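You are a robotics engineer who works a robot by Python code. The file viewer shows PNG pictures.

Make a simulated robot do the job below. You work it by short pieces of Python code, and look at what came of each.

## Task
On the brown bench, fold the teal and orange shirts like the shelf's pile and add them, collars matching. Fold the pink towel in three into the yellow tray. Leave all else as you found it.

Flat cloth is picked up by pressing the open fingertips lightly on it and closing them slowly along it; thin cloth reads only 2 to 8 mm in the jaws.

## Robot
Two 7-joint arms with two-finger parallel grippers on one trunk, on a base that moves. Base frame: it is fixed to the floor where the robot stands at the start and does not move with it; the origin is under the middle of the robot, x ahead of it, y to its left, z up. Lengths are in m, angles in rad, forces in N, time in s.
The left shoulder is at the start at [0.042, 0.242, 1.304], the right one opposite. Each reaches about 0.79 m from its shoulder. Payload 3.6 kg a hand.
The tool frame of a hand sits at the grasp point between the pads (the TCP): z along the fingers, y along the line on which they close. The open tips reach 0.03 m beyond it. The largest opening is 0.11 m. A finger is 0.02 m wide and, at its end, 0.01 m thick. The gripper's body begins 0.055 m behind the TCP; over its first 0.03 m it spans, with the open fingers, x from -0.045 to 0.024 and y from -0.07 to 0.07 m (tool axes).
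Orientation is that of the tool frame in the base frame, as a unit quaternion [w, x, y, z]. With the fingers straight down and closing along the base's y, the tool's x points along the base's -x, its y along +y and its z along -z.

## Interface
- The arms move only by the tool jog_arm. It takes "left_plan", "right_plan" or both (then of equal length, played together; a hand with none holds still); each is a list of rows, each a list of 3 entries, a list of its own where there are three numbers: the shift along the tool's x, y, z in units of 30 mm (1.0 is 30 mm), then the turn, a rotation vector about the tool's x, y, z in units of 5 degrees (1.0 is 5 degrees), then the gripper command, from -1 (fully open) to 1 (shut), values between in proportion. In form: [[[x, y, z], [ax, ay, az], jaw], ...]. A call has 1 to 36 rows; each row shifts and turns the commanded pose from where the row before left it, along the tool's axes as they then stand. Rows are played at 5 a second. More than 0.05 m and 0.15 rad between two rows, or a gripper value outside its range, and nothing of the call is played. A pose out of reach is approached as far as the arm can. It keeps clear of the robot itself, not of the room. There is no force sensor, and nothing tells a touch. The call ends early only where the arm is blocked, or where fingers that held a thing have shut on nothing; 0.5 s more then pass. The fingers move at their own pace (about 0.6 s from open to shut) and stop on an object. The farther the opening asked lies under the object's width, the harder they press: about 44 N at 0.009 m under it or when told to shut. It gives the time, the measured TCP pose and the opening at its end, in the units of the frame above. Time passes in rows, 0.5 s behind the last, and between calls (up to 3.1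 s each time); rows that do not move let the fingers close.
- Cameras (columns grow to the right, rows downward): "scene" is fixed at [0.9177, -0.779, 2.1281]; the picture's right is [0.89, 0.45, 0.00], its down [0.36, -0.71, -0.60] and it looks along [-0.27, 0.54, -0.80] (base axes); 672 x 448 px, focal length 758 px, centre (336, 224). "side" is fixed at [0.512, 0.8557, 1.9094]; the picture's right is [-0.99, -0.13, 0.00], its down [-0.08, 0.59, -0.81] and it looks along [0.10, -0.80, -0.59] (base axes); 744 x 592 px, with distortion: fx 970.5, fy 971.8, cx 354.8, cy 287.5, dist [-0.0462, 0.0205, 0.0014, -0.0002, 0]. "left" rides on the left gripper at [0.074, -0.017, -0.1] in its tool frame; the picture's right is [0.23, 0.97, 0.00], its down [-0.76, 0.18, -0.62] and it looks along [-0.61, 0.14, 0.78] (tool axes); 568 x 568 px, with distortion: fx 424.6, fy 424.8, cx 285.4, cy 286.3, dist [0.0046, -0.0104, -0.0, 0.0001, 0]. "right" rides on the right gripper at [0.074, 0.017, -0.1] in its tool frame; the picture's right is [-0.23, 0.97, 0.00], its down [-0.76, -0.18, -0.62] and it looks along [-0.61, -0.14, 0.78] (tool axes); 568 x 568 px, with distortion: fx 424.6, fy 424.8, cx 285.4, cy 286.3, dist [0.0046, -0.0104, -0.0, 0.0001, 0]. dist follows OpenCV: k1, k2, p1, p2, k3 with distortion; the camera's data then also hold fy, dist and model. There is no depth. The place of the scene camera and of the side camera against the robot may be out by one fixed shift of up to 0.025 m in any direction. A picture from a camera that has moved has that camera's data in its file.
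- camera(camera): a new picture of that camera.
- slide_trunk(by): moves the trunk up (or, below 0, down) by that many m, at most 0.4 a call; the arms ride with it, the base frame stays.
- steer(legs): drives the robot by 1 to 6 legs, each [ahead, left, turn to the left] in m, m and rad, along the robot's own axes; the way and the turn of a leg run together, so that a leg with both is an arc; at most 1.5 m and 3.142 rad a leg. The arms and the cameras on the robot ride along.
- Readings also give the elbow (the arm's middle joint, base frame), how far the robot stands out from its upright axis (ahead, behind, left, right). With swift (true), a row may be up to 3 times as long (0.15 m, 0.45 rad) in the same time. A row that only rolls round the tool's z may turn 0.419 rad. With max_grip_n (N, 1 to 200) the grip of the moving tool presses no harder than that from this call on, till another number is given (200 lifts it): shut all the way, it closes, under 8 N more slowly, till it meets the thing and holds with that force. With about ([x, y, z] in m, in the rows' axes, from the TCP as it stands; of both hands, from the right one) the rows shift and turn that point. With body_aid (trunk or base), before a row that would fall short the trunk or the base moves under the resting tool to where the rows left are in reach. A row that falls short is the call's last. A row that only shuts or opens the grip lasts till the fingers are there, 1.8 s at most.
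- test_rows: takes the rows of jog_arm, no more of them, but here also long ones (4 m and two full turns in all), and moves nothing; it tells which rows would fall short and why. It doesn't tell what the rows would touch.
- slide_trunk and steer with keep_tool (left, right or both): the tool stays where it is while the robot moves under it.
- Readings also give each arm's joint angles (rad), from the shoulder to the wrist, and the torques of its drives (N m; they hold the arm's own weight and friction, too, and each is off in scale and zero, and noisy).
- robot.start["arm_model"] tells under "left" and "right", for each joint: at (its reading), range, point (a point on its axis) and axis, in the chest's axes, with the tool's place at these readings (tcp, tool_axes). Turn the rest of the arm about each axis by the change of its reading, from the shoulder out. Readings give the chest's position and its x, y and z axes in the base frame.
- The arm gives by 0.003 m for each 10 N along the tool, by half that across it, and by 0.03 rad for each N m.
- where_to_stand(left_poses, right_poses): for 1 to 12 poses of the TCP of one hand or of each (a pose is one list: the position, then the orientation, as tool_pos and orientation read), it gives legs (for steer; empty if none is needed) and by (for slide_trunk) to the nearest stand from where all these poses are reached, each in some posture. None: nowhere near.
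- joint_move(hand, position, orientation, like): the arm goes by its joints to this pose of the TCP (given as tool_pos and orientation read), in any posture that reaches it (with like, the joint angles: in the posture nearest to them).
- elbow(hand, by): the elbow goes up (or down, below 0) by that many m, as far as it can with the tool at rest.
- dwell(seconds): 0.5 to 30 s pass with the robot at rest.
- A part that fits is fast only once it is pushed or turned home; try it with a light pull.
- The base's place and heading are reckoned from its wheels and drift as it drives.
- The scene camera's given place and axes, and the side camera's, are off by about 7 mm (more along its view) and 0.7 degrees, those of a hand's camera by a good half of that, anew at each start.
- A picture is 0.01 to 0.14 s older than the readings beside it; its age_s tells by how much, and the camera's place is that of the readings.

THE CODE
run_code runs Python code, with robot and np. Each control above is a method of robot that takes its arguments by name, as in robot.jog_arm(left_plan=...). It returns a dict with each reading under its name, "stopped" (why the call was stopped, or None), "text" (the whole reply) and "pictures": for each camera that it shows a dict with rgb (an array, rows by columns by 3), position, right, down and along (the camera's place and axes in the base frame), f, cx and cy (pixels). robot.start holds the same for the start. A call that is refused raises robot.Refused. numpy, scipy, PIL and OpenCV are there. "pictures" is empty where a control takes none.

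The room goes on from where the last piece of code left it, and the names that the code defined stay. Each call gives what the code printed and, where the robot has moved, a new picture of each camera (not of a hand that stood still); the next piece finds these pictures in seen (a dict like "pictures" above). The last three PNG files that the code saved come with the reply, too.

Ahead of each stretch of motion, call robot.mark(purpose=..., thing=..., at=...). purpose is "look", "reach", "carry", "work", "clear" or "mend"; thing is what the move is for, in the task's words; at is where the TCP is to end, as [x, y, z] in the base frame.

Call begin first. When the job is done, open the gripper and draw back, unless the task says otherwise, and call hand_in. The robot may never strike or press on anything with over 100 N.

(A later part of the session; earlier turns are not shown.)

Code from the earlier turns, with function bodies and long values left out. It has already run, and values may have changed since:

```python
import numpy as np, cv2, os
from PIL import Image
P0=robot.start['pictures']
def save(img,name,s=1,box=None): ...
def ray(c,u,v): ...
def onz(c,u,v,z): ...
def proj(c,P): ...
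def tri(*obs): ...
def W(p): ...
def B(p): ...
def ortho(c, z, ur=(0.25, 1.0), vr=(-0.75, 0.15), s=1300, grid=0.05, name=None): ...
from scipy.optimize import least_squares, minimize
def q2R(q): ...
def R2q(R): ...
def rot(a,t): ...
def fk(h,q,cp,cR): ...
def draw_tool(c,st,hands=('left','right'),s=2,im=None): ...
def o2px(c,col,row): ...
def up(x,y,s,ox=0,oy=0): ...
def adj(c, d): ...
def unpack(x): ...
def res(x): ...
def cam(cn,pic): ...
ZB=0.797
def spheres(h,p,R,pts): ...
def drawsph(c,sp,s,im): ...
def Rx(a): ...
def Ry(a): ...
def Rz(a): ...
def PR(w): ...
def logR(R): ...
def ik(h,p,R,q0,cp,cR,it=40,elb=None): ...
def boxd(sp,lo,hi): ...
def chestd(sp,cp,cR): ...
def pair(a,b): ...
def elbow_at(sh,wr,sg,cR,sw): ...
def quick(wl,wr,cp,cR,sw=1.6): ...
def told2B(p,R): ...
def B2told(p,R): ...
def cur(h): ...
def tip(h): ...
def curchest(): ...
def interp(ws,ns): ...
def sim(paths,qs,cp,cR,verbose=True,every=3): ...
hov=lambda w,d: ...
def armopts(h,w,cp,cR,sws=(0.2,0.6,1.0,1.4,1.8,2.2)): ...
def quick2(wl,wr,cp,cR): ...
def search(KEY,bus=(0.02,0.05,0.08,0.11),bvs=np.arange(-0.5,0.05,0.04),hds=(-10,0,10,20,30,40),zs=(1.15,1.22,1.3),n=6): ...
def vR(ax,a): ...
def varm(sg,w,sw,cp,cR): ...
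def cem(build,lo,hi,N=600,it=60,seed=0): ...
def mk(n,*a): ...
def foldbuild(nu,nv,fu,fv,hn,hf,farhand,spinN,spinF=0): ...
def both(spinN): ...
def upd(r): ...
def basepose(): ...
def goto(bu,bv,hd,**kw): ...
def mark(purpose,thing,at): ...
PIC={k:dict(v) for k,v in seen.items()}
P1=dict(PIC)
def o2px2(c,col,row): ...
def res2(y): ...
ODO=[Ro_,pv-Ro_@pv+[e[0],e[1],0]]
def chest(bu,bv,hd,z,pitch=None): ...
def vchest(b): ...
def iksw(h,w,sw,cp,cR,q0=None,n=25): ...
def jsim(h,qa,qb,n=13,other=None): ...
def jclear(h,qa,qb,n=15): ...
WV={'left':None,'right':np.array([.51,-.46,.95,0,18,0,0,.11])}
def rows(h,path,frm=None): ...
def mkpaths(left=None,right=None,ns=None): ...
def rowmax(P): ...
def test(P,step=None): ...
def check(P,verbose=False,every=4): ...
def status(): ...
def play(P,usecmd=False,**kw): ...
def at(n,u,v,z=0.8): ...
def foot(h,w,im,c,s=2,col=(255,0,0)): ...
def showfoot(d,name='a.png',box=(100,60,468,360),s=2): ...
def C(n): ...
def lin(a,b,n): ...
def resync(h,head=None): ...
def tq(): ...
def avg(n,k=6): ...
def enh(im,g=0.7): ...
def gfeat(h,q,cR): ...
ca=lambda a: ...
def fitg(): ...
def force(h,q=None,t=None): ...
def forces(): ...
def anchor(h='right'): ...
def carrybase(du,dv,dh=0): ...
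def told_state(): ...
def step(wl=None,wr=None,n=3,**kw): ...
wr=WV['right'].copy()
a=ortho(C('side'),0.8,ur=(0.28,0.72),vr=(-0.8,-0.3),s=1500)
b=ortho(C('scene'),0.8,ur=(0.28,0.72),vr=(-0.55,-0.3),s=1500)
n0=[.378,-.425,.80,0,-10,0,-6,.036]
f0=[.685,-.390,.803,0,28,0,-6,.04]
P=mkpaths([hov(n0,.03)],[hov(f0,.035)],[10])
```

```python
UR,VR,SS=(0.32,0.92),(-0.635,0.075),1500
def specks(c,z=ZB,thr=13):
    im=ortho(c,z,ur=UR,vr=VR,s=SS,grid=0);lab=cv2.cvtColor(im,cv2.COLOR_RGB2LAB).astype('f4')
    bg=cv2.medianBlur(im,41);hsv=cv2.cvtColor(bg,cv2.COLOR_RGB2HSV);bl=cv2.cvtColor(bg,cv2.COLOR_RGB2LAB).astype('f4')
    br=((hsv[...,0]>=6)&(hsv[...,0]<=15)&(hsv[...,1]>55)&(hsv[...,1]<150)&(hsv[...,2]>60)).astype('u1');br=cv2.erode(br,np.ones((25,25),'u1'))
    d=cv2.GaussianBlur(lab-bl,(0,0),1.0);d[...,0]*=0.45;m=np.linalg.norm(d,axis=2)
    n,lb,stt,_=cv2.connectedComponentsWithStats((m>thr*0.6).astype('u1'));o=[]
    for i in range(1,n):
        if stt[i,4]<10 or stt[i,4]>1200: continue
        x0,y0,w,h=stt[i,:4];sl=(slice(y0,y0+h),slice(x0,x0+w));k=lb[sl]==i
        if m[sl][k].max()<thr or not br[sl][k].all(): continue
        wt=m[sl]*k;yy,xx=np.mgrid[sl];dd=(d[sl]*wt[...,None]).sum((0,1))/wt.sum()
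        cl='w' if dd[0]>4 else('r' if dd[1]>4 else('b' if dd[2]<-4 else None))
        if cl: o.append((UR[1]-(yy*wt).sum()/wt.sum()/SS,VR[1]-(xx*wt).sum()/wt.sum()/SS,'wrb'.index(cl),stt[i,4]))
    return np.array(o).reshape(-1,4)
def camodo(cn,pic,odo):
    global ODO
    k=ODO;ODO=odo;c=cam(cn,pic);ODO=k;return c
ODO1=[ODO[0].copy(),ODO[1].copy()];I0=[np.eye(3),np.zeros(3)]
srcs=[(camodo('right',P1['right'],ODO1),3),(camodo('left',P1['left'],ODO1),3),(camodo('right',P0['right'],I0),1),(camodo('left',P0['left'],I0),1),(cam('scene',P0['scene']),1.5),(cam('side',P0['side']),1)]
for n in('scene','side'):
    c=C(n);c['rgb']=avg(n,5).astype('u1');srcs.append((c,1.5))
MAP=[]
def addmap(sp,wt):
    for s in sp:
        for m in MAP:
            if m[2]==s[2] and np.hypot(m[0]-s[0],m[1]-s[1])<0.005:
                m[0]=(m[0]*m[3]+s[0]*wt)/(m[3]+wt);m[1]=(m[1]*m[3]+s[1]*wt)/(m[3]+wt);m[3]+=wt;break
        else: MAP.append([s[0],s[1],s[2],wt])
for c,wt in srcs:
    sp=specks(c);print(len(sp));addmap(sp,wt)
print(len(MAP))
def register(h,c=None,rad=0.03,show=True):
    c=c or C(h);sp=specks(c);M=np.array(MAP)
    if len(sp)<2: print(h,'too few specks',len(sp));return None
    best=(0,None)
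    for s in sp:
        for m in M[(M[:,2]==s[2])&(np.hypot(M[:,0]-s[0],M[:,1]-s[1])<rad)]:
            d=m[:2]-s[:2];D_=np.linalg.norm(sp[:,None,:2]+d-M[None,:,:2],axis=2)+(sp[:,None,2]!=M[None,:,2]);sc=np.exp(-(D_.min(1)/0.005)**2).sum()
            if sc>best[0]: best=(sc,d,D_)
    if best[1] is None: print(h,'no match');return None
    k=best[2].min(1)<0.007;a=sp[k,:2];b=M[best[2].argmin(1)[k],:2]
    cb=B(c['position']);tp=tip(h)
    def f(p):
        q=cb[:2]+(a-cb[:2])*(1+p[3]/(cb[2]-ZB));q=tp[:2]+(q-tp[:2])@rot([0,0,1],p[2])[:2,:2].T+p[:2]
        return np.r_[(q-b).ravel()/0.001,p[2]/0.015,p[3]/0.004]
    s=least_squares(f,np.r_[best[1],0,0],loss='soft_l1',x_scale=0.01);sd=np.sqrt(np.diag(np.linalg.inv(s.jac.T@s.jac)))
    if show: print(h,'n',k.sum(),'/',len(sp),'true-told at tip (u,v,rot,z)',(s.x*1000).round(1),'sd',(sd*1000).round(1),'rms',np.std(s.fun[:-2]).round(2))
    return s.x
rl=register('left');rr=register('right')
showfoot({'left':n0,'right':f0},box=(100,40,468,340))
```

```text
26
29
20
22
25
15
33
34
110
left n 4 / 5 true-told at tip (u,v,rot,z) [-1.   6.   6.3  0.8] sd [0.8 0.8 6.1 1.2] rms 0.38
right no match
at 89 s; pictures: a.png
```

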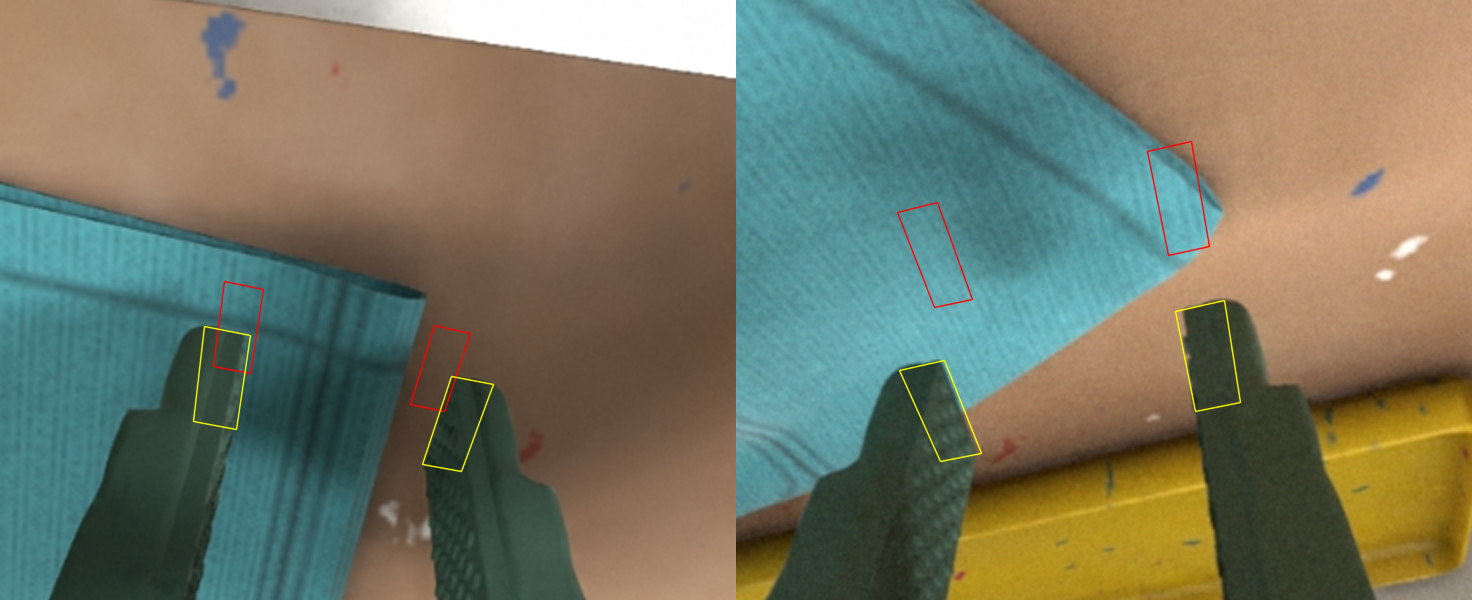

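```python
def shiftodo(du,dv,dth=0,about=None):
    about=np.array([*(tip('left') if about is None else about)[:2],0]);Rr=rot([0,0,1],dth)
    pw=W(about);t=pw-Rr@pw+W([du,dv,0]);ODO[1]=Rr@ODO[1]+t;ODO[0]=Rr@ODO[0]
    for h in WV:
        WV[h]=WV[h].copy();WV[h][:3]=about+Rr@(WV[h][:3]-about)+[du,dv,0];WV[h][6]+=np.degrees(dth)
shiftodo(-0.001,0.006)
n0=[.376,-.4175,.8005,0,-10,-4,-6,.036]
print(at('left',311,186),at('right',342,145))
r=play(mkpaths([n0],[WV['right']],[6]),usecmd=True);forces()
```

```text
[ 0.3629 -0.4032  0.8   ] [ 0.696  -0.3535  0.8   ]
left tip [ 0.3763 -0.4172  0.8011] err mm [0.3 0.2 0.6] deg [ 0.1 -0.1 -0.1] grip 0.036 elbow [ 0.34 -0.15  1.12] q [1.93, 0.46, -1.96, 2.12, 2.1, -1.45, 1.63]
right tip [ 0.6837 -0.3836  0.8381] err mm [-0.3  0.4  0.1] deg [-0.  -0.1  0.1] grip 0.0403 elbow [ 0.49 -0.64  1.1 ] q [1.87, -0.18, -1.93, 0.93, 1.78, -1.52, 2.02]
t 90.5 chest [ 0.134 -0.57   1.096]
F left [-0.7  1.   5.6] right [-1.6 -0.9  1. ]
at 91 s; pictures: scene, left, side
```

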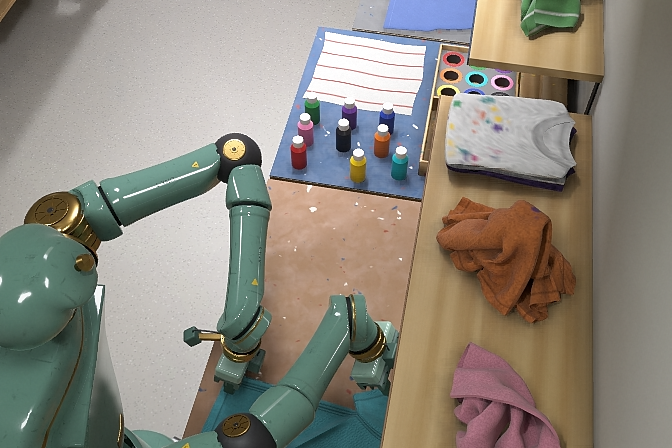

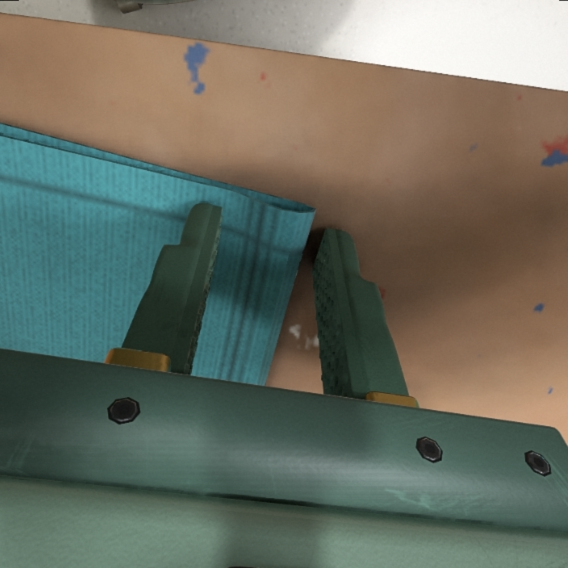

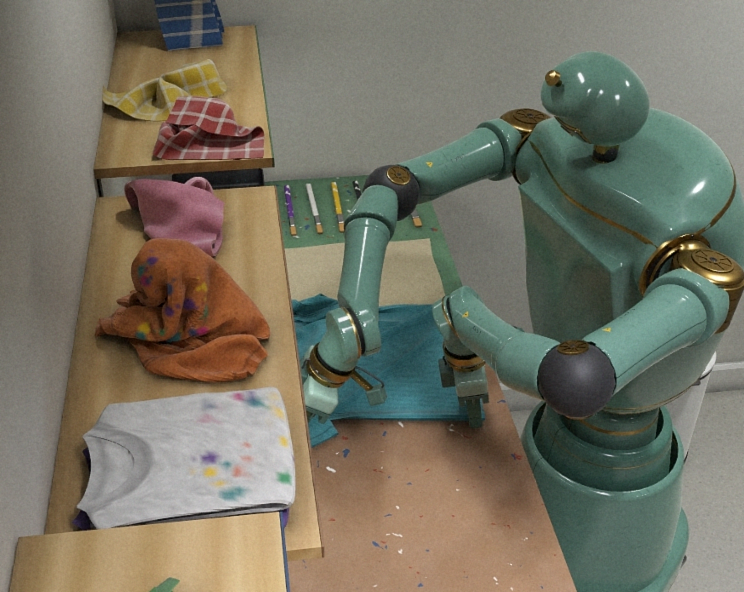

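```python
n1=[.3745,-.4325,.8008,0,-10,-3,-6,.004]
P={'left':np.vstack([lin(WV['left'],n1,7)]),'right':np.array([WV['right']]*7)}
r=play(P,usecmd=True);forces()
b=enh(avg('left',3),0.7);save(b,'b.png',4,(180,150,380,340))
```

```text
left tip [ 0.3747 -0.4319  0.8013] err mm [0.3 0.8 0.5] deg [-0.4  0.2 -0. ] grip 0.0043 elbow [ 0.35 -0.16  1.11] q [1.92, 0.4, -1.94, 2.11, 2.11, -1.46, 1.68]
right tip [ 0.6838 -0.3834  0.8378] err mm [-0.3  0.6 -0.2] deg [-0.  -0.1  0.1] grip 0.0403 elbow [ 0.49 -0.64  1.1 ] q [1.87, -0.18, -1.93, 0.93, 1.78, -1.52, 2.02]
t 92.6 chest [ 0.134 -0.569  1.096]
F left [0.1 0.8 3.5] right [-0.5 -0.2  0.1]
at 93 s; pictures: scene, left, side, b.png
```

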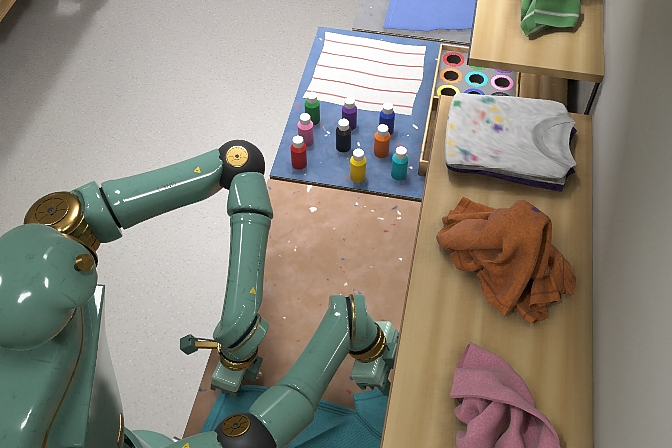

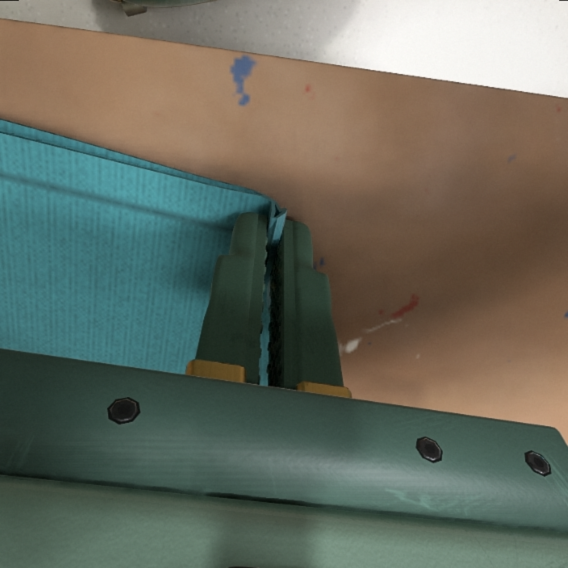

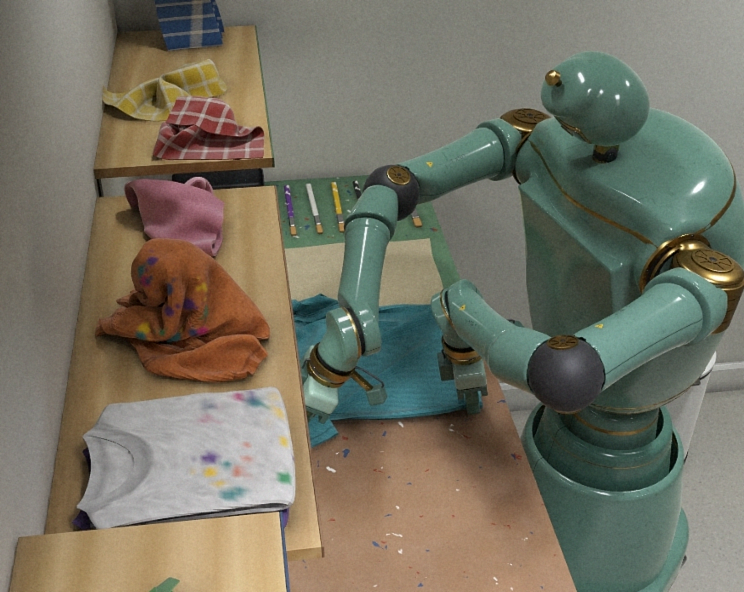

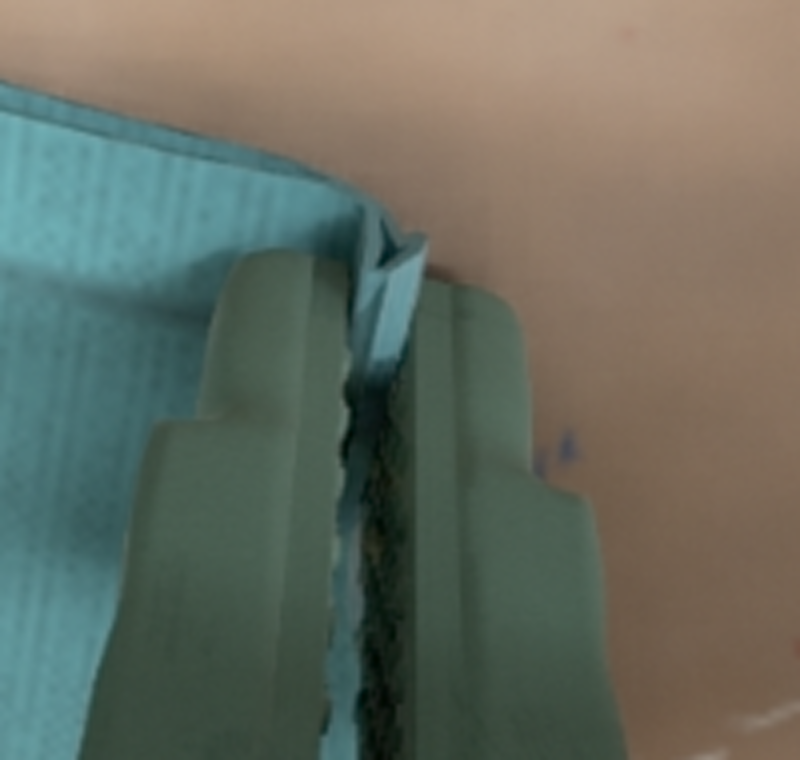

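```python
a=[.3745,-.4325,.808,0,-10,-3,-6,.004];b=[.3745,-.433,.811,0,-10,-3,-6,0]
WVs=WV['left'].copy();WV['left']=np.array(b);c=interp([b,[.374,-.455,.868,0,-10,0,-6,0]],[5]);WV['left']=WVs
P={'left':np.vstack([lin(WV['left'],a,2),[b],c])};P['right']=np.array([WV['right']]*len(P['left']))
r=play(P,usecmd=True);forces()
```

```text
left tip [ 0.3741 -0.4549  0.8681] err mm [0.2 0.3 0.1] deg [-0.2  0.3  0. ] grip 0.0043 elbow [ 0.35 -0.19  1.17] q [2.11, 0.3, -1.87, 2.1, 2.35, -1.53, 1.76]
right tip [ 0.6838 -0.3834  0.8377] err mm [-0.3  0.6 -0.3] deg [-0.  -0.1  0.1] grip 0.0403 elbow [ 0.49 -0.64  1.1 ] q [1.87, -0.18, -1.93, 0.93, 1.78, -1.52, 2.02]
t 94.6 chest [ 0.134 -0.569  1.096]
F left [ 0.3 -0.1  1.1] right [-0.3 -0.4 -0.3]
at 95 s; pictures: scene, left, side
```

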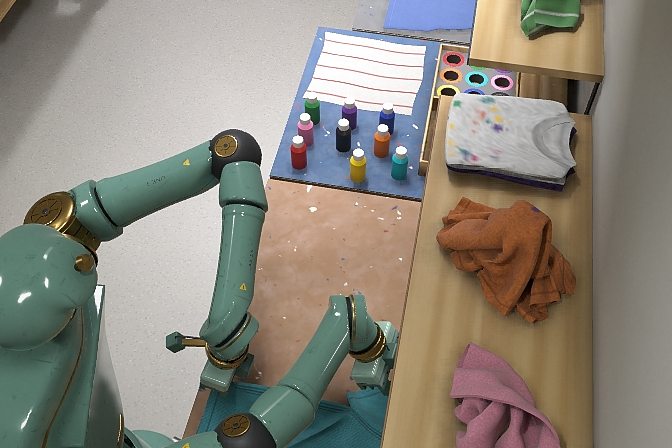

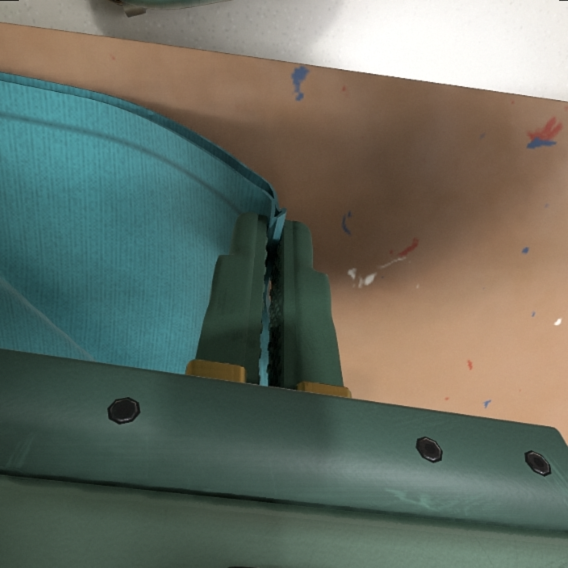

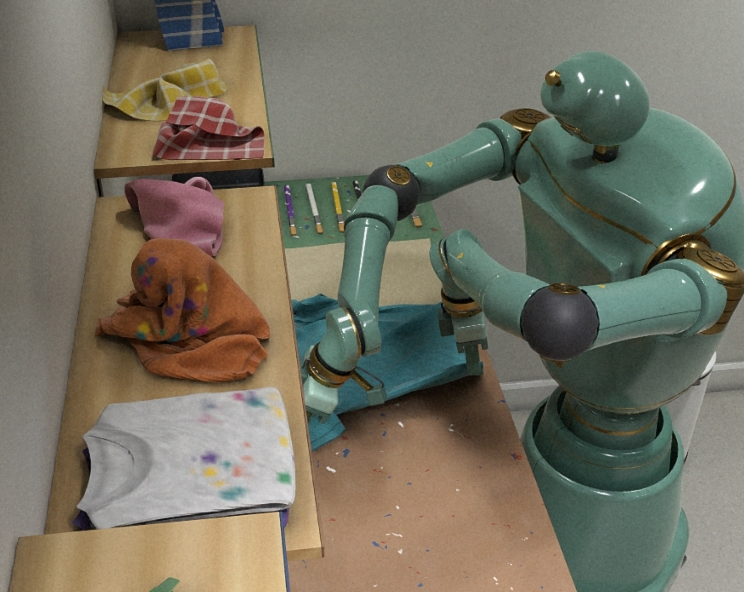

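```python
PIC['right']=robot.camera(camera='right')['pictures']['right']
f0=[.690,-.371,.8048,0,23,-4,3,.040]
showfoot({'right':f0},box=(100,0,468,300))
```

```text
at 95 s; pictures: a.png
```

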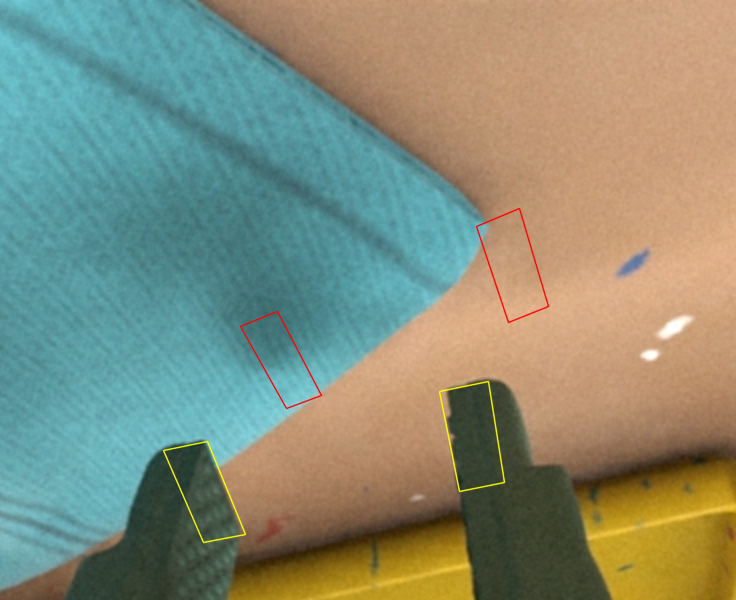

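```python
f0=[.680,-.372,.8048,0,23,-4,3,.040]
P=mkpaths([[.374,-.440,.825,0,-10,0,-6,0]],[f0],[6]);check(P);r=play(P,usecmd=True);forces()
```

```text
close: {('left', 'chest'): (0.043, 0), 'pair': (0.029, 5)}
left tip [ 0.3737 -0.4393  0.8239] err mm [-0.3  0.8 -1. ] deg [-0.1 -0.1  0. ] grip 0.0043 elbow [ 0.36 -0.18  1.14] q [2.01, 0.34, -1.94, 2.12, 2.19, -1.49, 1.74]
right tip [ 0.6801 -0.3724  0.806 ] err mm [ 0.  -0.3  1.2] deg [-0.1 -0.1  0. ] grip 0.04 elbow [ 0.47 -0.62  1.07] q [1.77, -0.25, -1.89, 0.73, 1.79, -1.5, 1.72]
t 96.3 chest [ 0.134 -0.57   1.096]
F left [-0.2  0.7  2.1] right [-0.8 -1.2  2.7]
at 96 s; pictures: scene, right, left, side
```

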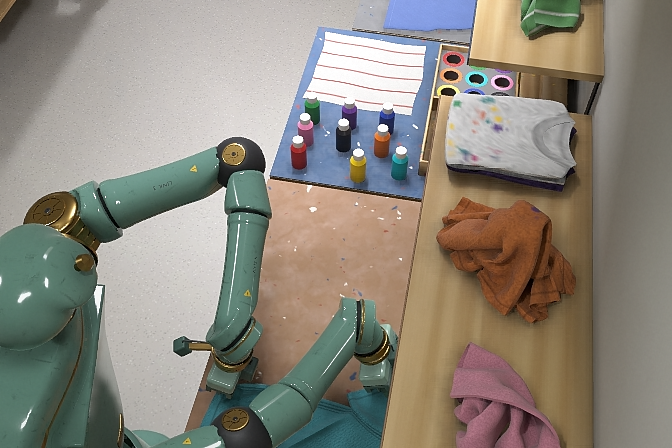

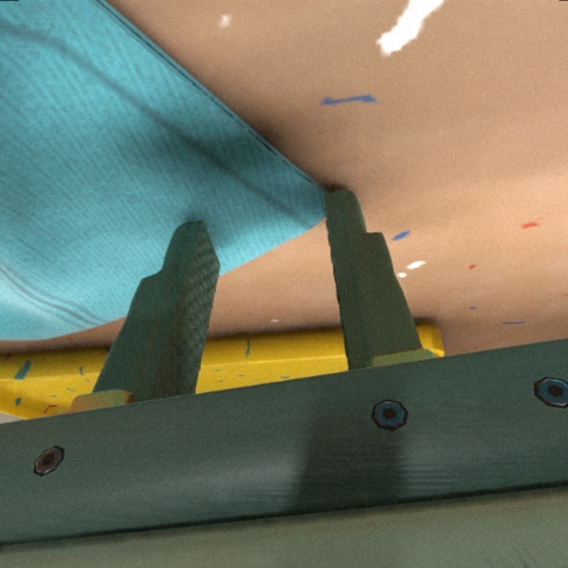

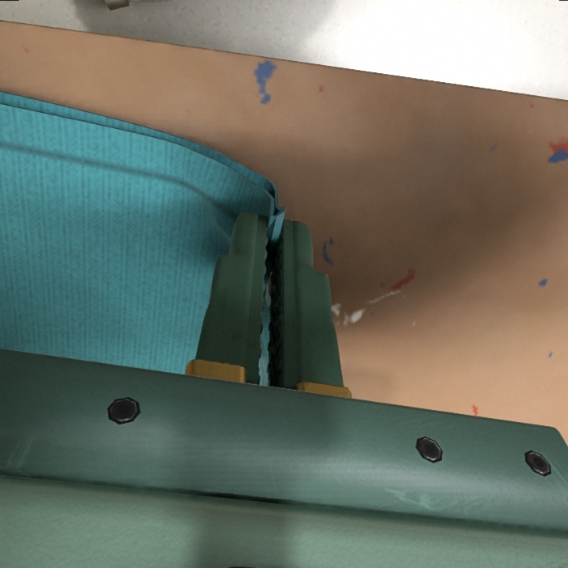

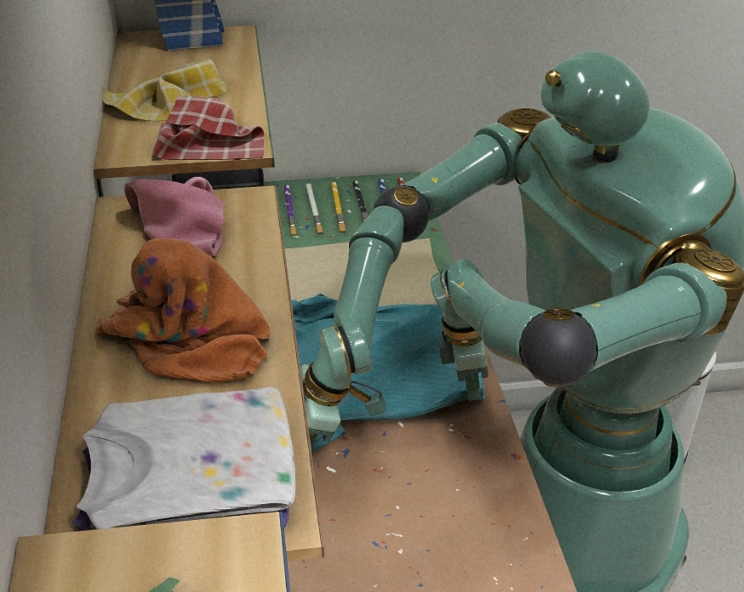

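```python
def hold(h,n): return np.array([WV[h]]*n)
f1=[.681,-.389,.8046,0,23,-3,3,.004]
P={'right':lin(WV['right'],f1,7),'left':hold('left',7)}
r=play(P,usecmd=True);forces()
b=enh(avg('right',3),0.8);save(b,'b.png',4,(160,130,360,320))
```

```text
left tip [ 0.3736 -0.4394  0.824 ] err mm [-0.5  0.6 -0.9] deg [-0.1 -0.1  0. ] grip 0.0043 elbow [ 0.36 -0.18  1.14] q [2.01, 0.34, -1.94, 2.12, 2.19, -1.49, 1.74]
right tip [ 0.681  -0.3894  0.8046] err mm [ 0.  -0.5  0. ] deg [ 0.1 -0.   0. ] grip 0.0036 elbow [ 0.49 -0.64  1.08] q [1.79, -0.15, -1.89, 0.89, 1.77, -1.48, 1.78]
t 98.4 chest [ 0.134 -0.569  1.096]
F left [-0.2  0.5  1.5] right [-0.  -0.5  1. ]
at 98 s; pictures: scene, right, side, b.png
```

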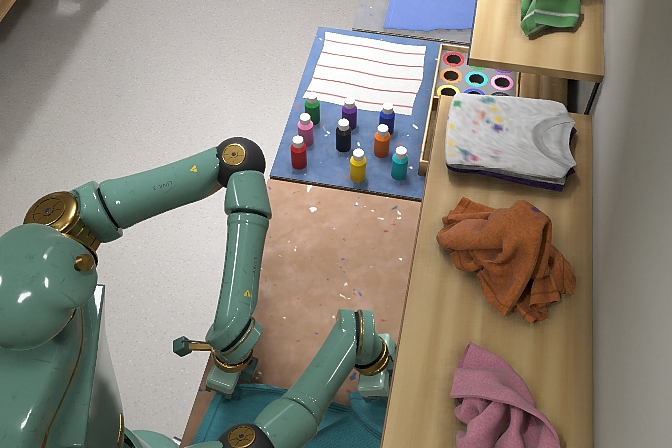

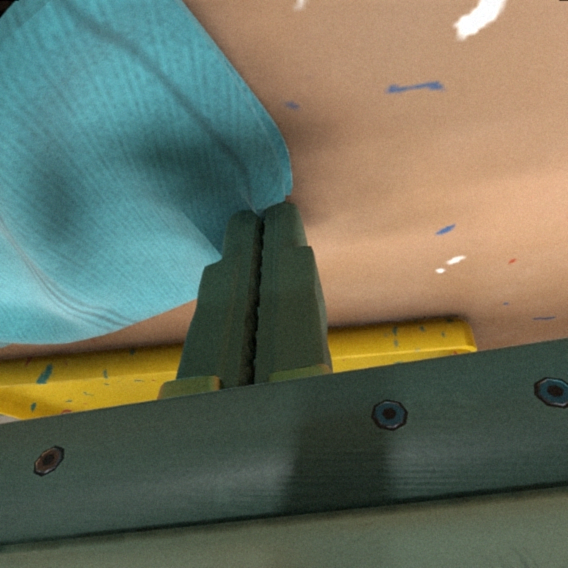

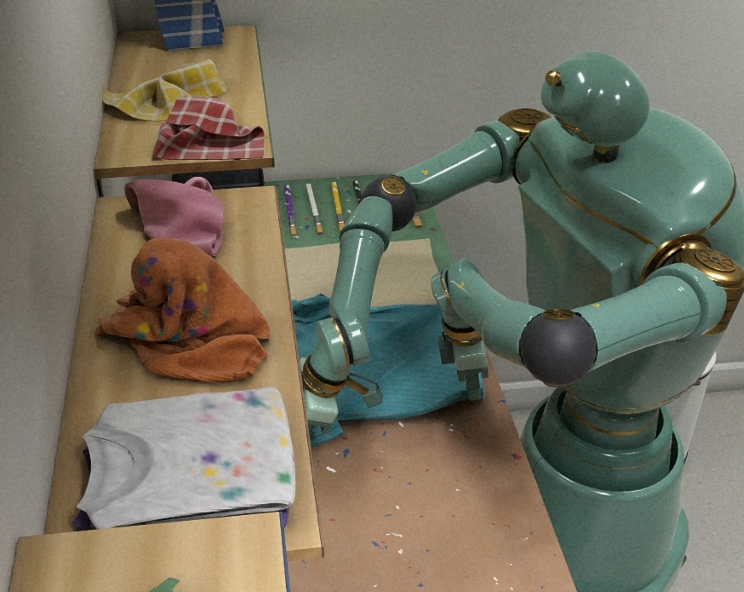

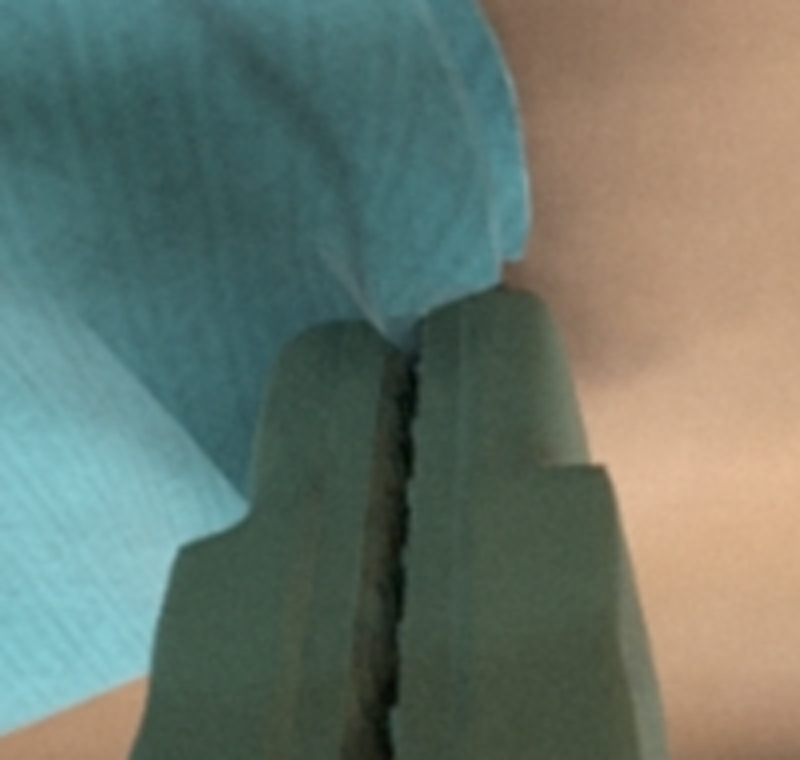

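```python
b=[.681,-.389,.8058,0,23,-3,3,0]
c=interp([b,[.679,-.41,.868,0,28,0,3,0]],[5])
P={'right':np.vstack([[b],[b],c])};P['left']=hold('left',len(P['right']))
r=play(P,usecmd=True);forces()
```

```text
left tip [ 0.3737 -0.4394  0.8239] err mm [-0.3  0.7 -1. ] deg [-0.1 -0.1  0. ] grip 0.0043 elbow [ 0.36 -0.18  1.14] q [2.02, 0.34, -1.94, 2.12, 2.19, -1.49, 1.74]
right tip [ 0.6787 -0.4102  0.8675] err mm [-0.2 -0.2 -0.5] deg [0.  0.1 0.1] grip 0.0014 elbow [ 0.51 -0.69  1.13] q [1.97, 0.0, -1.91, 1.23, 1.76, -1.48, 1.95]
t 100.1 chest [ 0.134 -0.569  1.095]
F left [0.1 0.1 1.4] right [ 0.3 -0.1 -1.1]
at 100 s; pictures: scene, right, side
```

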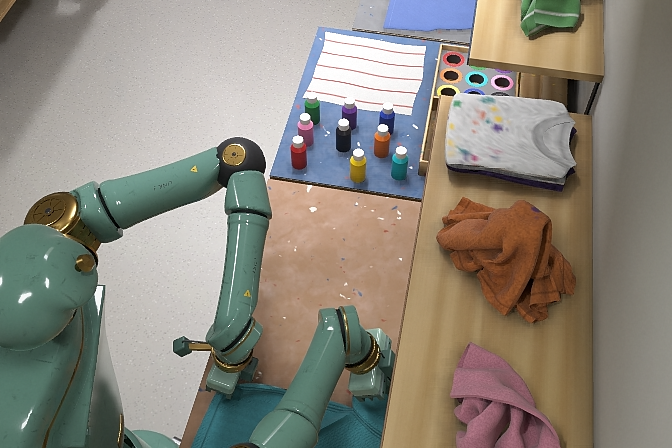

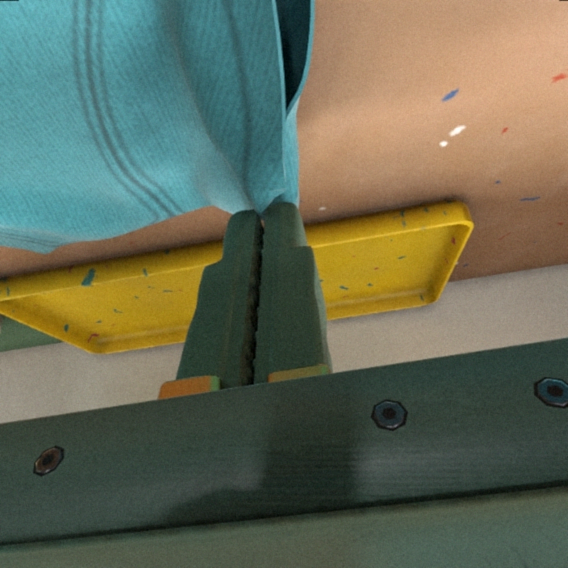

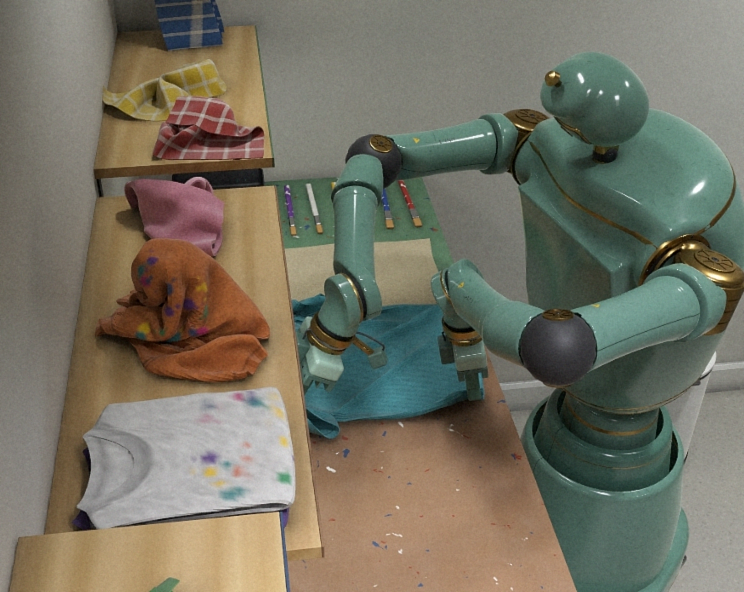

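```python
mark('mend','teal shirt',[.645,-.06,.85])
P=mkpaths([[.371,-.437,.822,0,-10,0,-2,0]],[[.686,-.338,.828,0,32,0,8,0]],[7]);check(P);r=play(P,usecmd=True)
r=carrybase(-0.026,0.285);status();forces()
```

```text
close: {'pair': (0.024, 6)}
left tip [ 0.3706 -0.436   0.8216] err mm [-0.4  1.1 -0.4] deg [-0.2  0.1 -0.3] grip 0.0043 elbow [ 0.35 -0.17  1.14] q [2.02, 0.36, -1.96, 2.13, 2.18, -1.46, 1.79]
right tip [ 0.6857 -0.3376  0.8272] err mm [-0.4  0.5 -0.8] deg [-0.1 -0.1  0. ] grip 0.0014 elbow [ 0.47 -0.62  1.08] q [1.81, -0.25, -1.91, 0.84, 1.61, -1.36, 1.76]
t 102.2 chest [ 0.134 -0.569  1.095]
base [ 0.025 -0.304 15.178]
left tip [ 0.3454 -0.1481  0.8218] err mm [ 3.8  4.4 -0.2] deg [-0.1  0.2 -0.1] grip 0.0043 elbow [0.33 0.12 1.14] q [2.02, 0.35, -1.95, 2.13, 2.18, -1.46, 1.79]
right tip [ 0.6611 -0.0507  0.8282] err mm [3.7 4.6 0.2] deg [ 0.  -0.2  0.3] grip 0.0014 elbow [ 0.45 -0.33  1.08] q [1.81, -0.25, -1.91, 0.84, 1.61, -1.36, 1.76]
t 104.2 chest [ 0.109 -0.282  1.095]
F left [ 0.1 -0.5  1.5] right [-0.7 -1.5 -0.4]
at 104 s; pictures: scene, right, left, side
```

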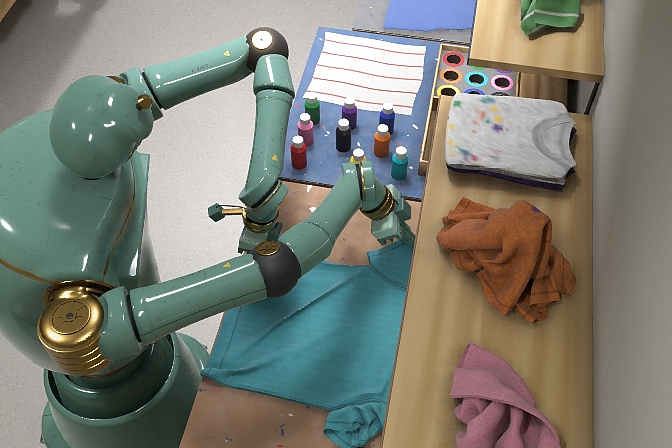

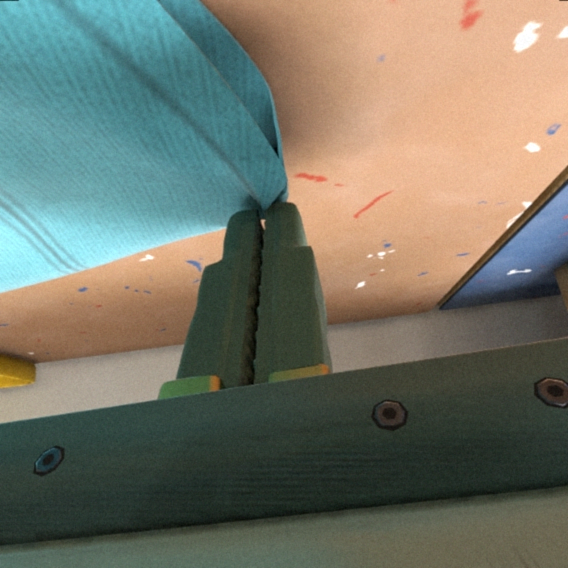

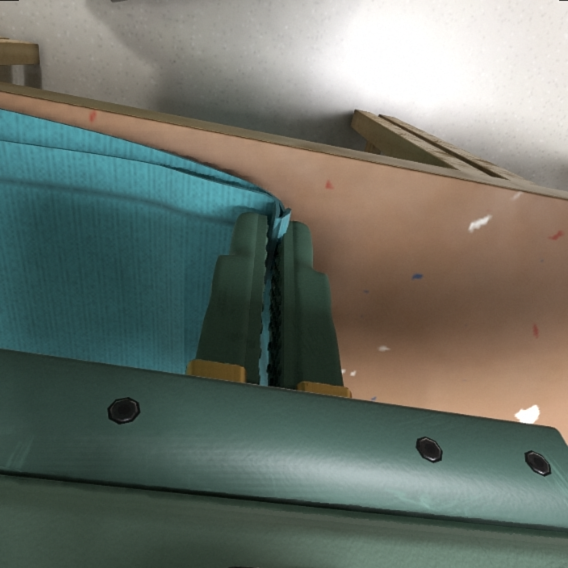

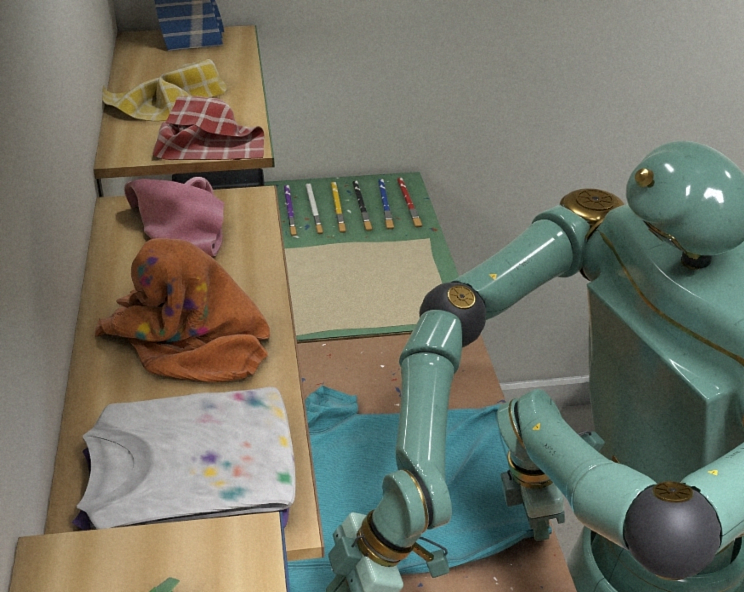

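```python
resync('left');resync('right')
rl=register('left');rr=register('right')
def top(name='a.png',ur=(0.26,0.70),vr=(-0.62,0.05),s=1300,z=0.8,cams=('scene','side')):
    ims=[]
    for n in cams:
        c=C(n);c['rgb']=enh(avg(n,4),0.85);ims.append(ortho(c,z,ur=ur,vr=vr,s=s))
    Image.fromarray(np.vstack(ims)).save(name)
top()
```

```text
left n 2 / 4 true-told at tip (u,v,rot,z) [ 0.5 -3.   0.8  0.6] sd [ 2.2  1.8 13.8  3.3] rms 0.12
right n 10 / 20 true-told at tip (u,v,rot,z) [ 2.6 -9.3  9.2 -0.4] sd [1.7 1.  7.6 0.6] rms 0.61
at 104 s; pictures: a.png
```

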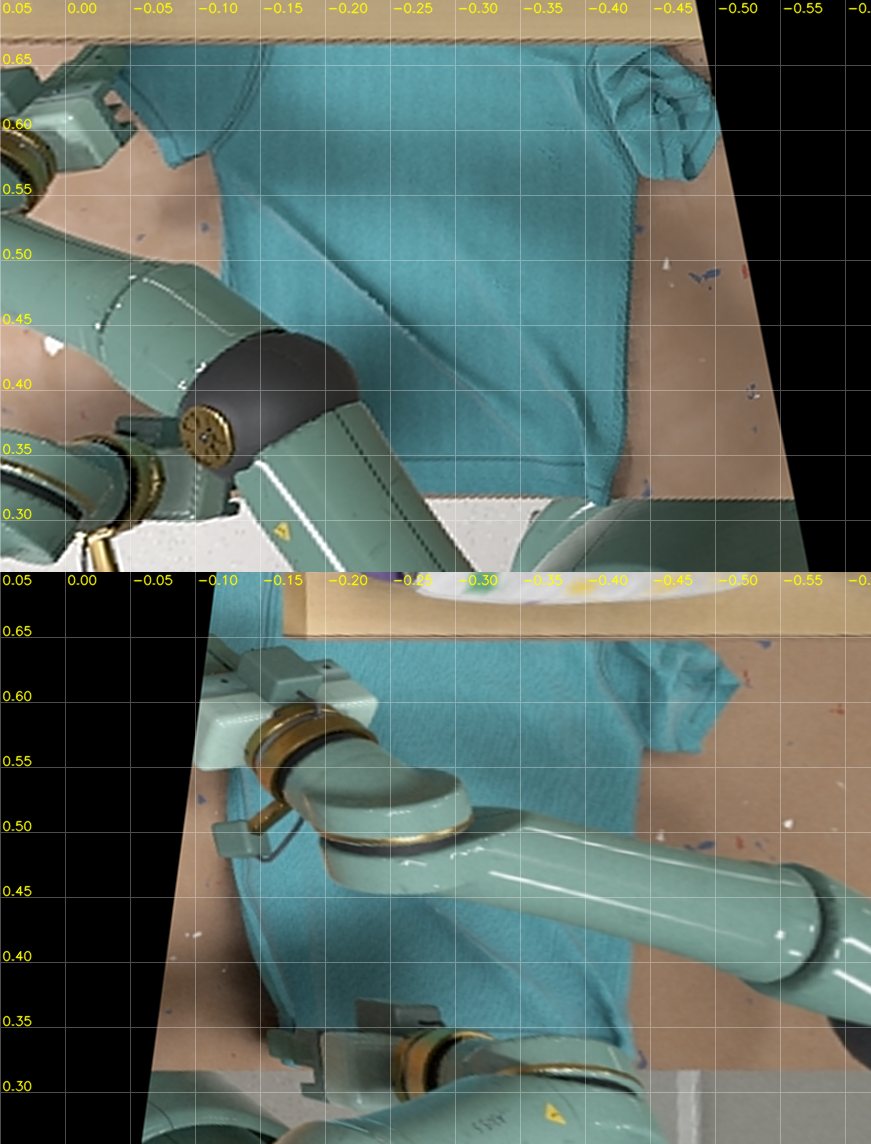

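```python
shiftodo(0.002,-0.007)
mark('work','teal shirt',[.648,-.34,.84])
hl=WV['left'][6];hr=WV['right'][6];sl=WV['left'][3];sr=WV['right'][3]
L_=[[.346,-.168,.836,0,-10,2,-2,0],[.346,-.195,.843,0,-10,8,-1,0],[.346,-.220,.830,0,-10,15,0,0],[.346,-.238,.812,0,-10,20,0,0]]
Rr=[[.662,-.115,.890,0,33,2,6,0],[.662,-.197,.915,0,34,8,3,0],[.662,-.272,.873,0,32,16,0,0],[.662,-.332,.816,0,30,24,0,0]]
P=mkpaths(L_,Rr,[5,4,4,5]);check(P,True,6);test(P)
```

```text
0  l q[ 2.   0.4 -2.   2.1  2.2 -1.5  1.8] e0.000 el[0.33 0.11 1.14] d0.34 r q[ 1.8 -0.2 -1.9  0.9  1.6 -1.4  1.8] e0.000 el[ 0.45 -0.34  1.08] d0.57
6  l q[ 2.1  0.2 -1.9  2.1  2.3 -1.5  1.9] e0.000 el[0.35 0.07 1.17] d0.35 r q[ 2.   0.2 -1.9  1.5  1.6 -1.4  2. ] e0.000 el[ 0.49 -0.46  1.15] d0.49
12  l q[ 2.1 -0.1 -2.   1.9  2.4 -1.6  2. ] e0.000 el[ 0.37 -0.02  1.18] d0.39 r q[ 2.   0.6 -1.9  1.9  1.4 -1.2  2.2] e0.000 el[ 0.49 -0.6   1.13] d0.40
17  l q[ 2.1 -0.2 -2.   1.8  2.4 -1.6  2.1] e0.000 el[ 0.37 -0.06  1.17] d0.42 r q[ 1.8  0.9 -1.9  1.9  1.1 -1.   2. ] e0.000 el[ 0.47 -0.67  1.09] d0.39
close: {'pair': (0.027, 0), ('left', 'chest'): (0.025, 16)}
test (step 1): every row is in reach {'left': (np.float64(0.009), np.float64(0.034)), 'right': (np.float64(0.024), np.float64(0.041))}
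at 104 s; pictures: scene, side
```

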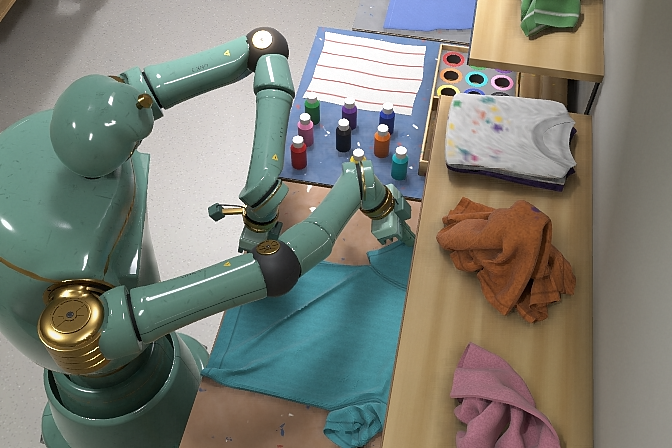

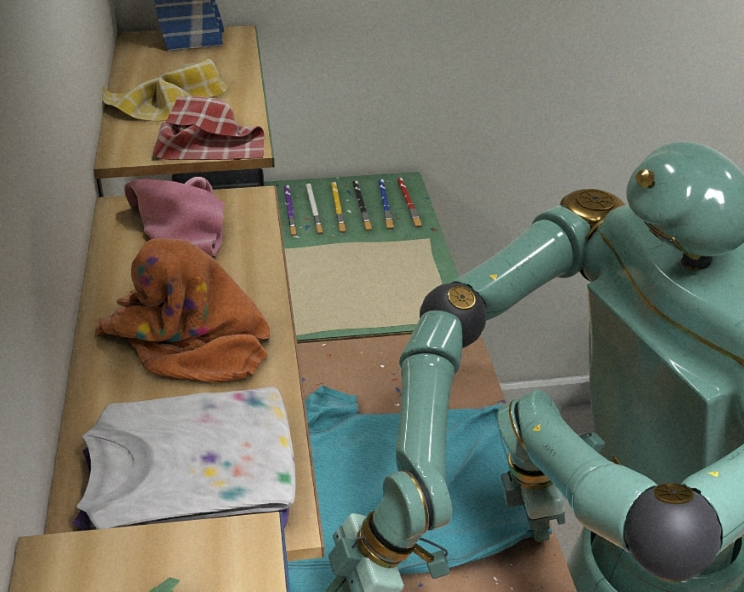

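```python
r=play(P);forces();top()
```

```text
left tip [ 0.3461 -0.2377  0.812 ] err mm [-0.   0.4  0. ] deg [-0.2 -0.2 -0.1] grip 0.0043 elbow [ 0.37 -0.06  1.17] q [2.12, -0.22, -2.04, 1.8, 2.44, -1.59, 2.05]
right tip [ 0.6625 -0.3318  0.8159] err mm [ 0.4  0.2 -0.1] deg [ 0.1 -0.1  0. ] grip 0.0014 elbow [ 0.47 -0.67  1.08] q [1.83, 0.87, -1.92, 1.94, 1.11, -0.96, 2.05]
t 108.4 chest [ 0.11  -0.288  1.096]
F left [-0.2  0.6  1.6] right [-0.5 -0.6 -0.5]
at 109 s; pictures: scene, right, left, side, a.png
```

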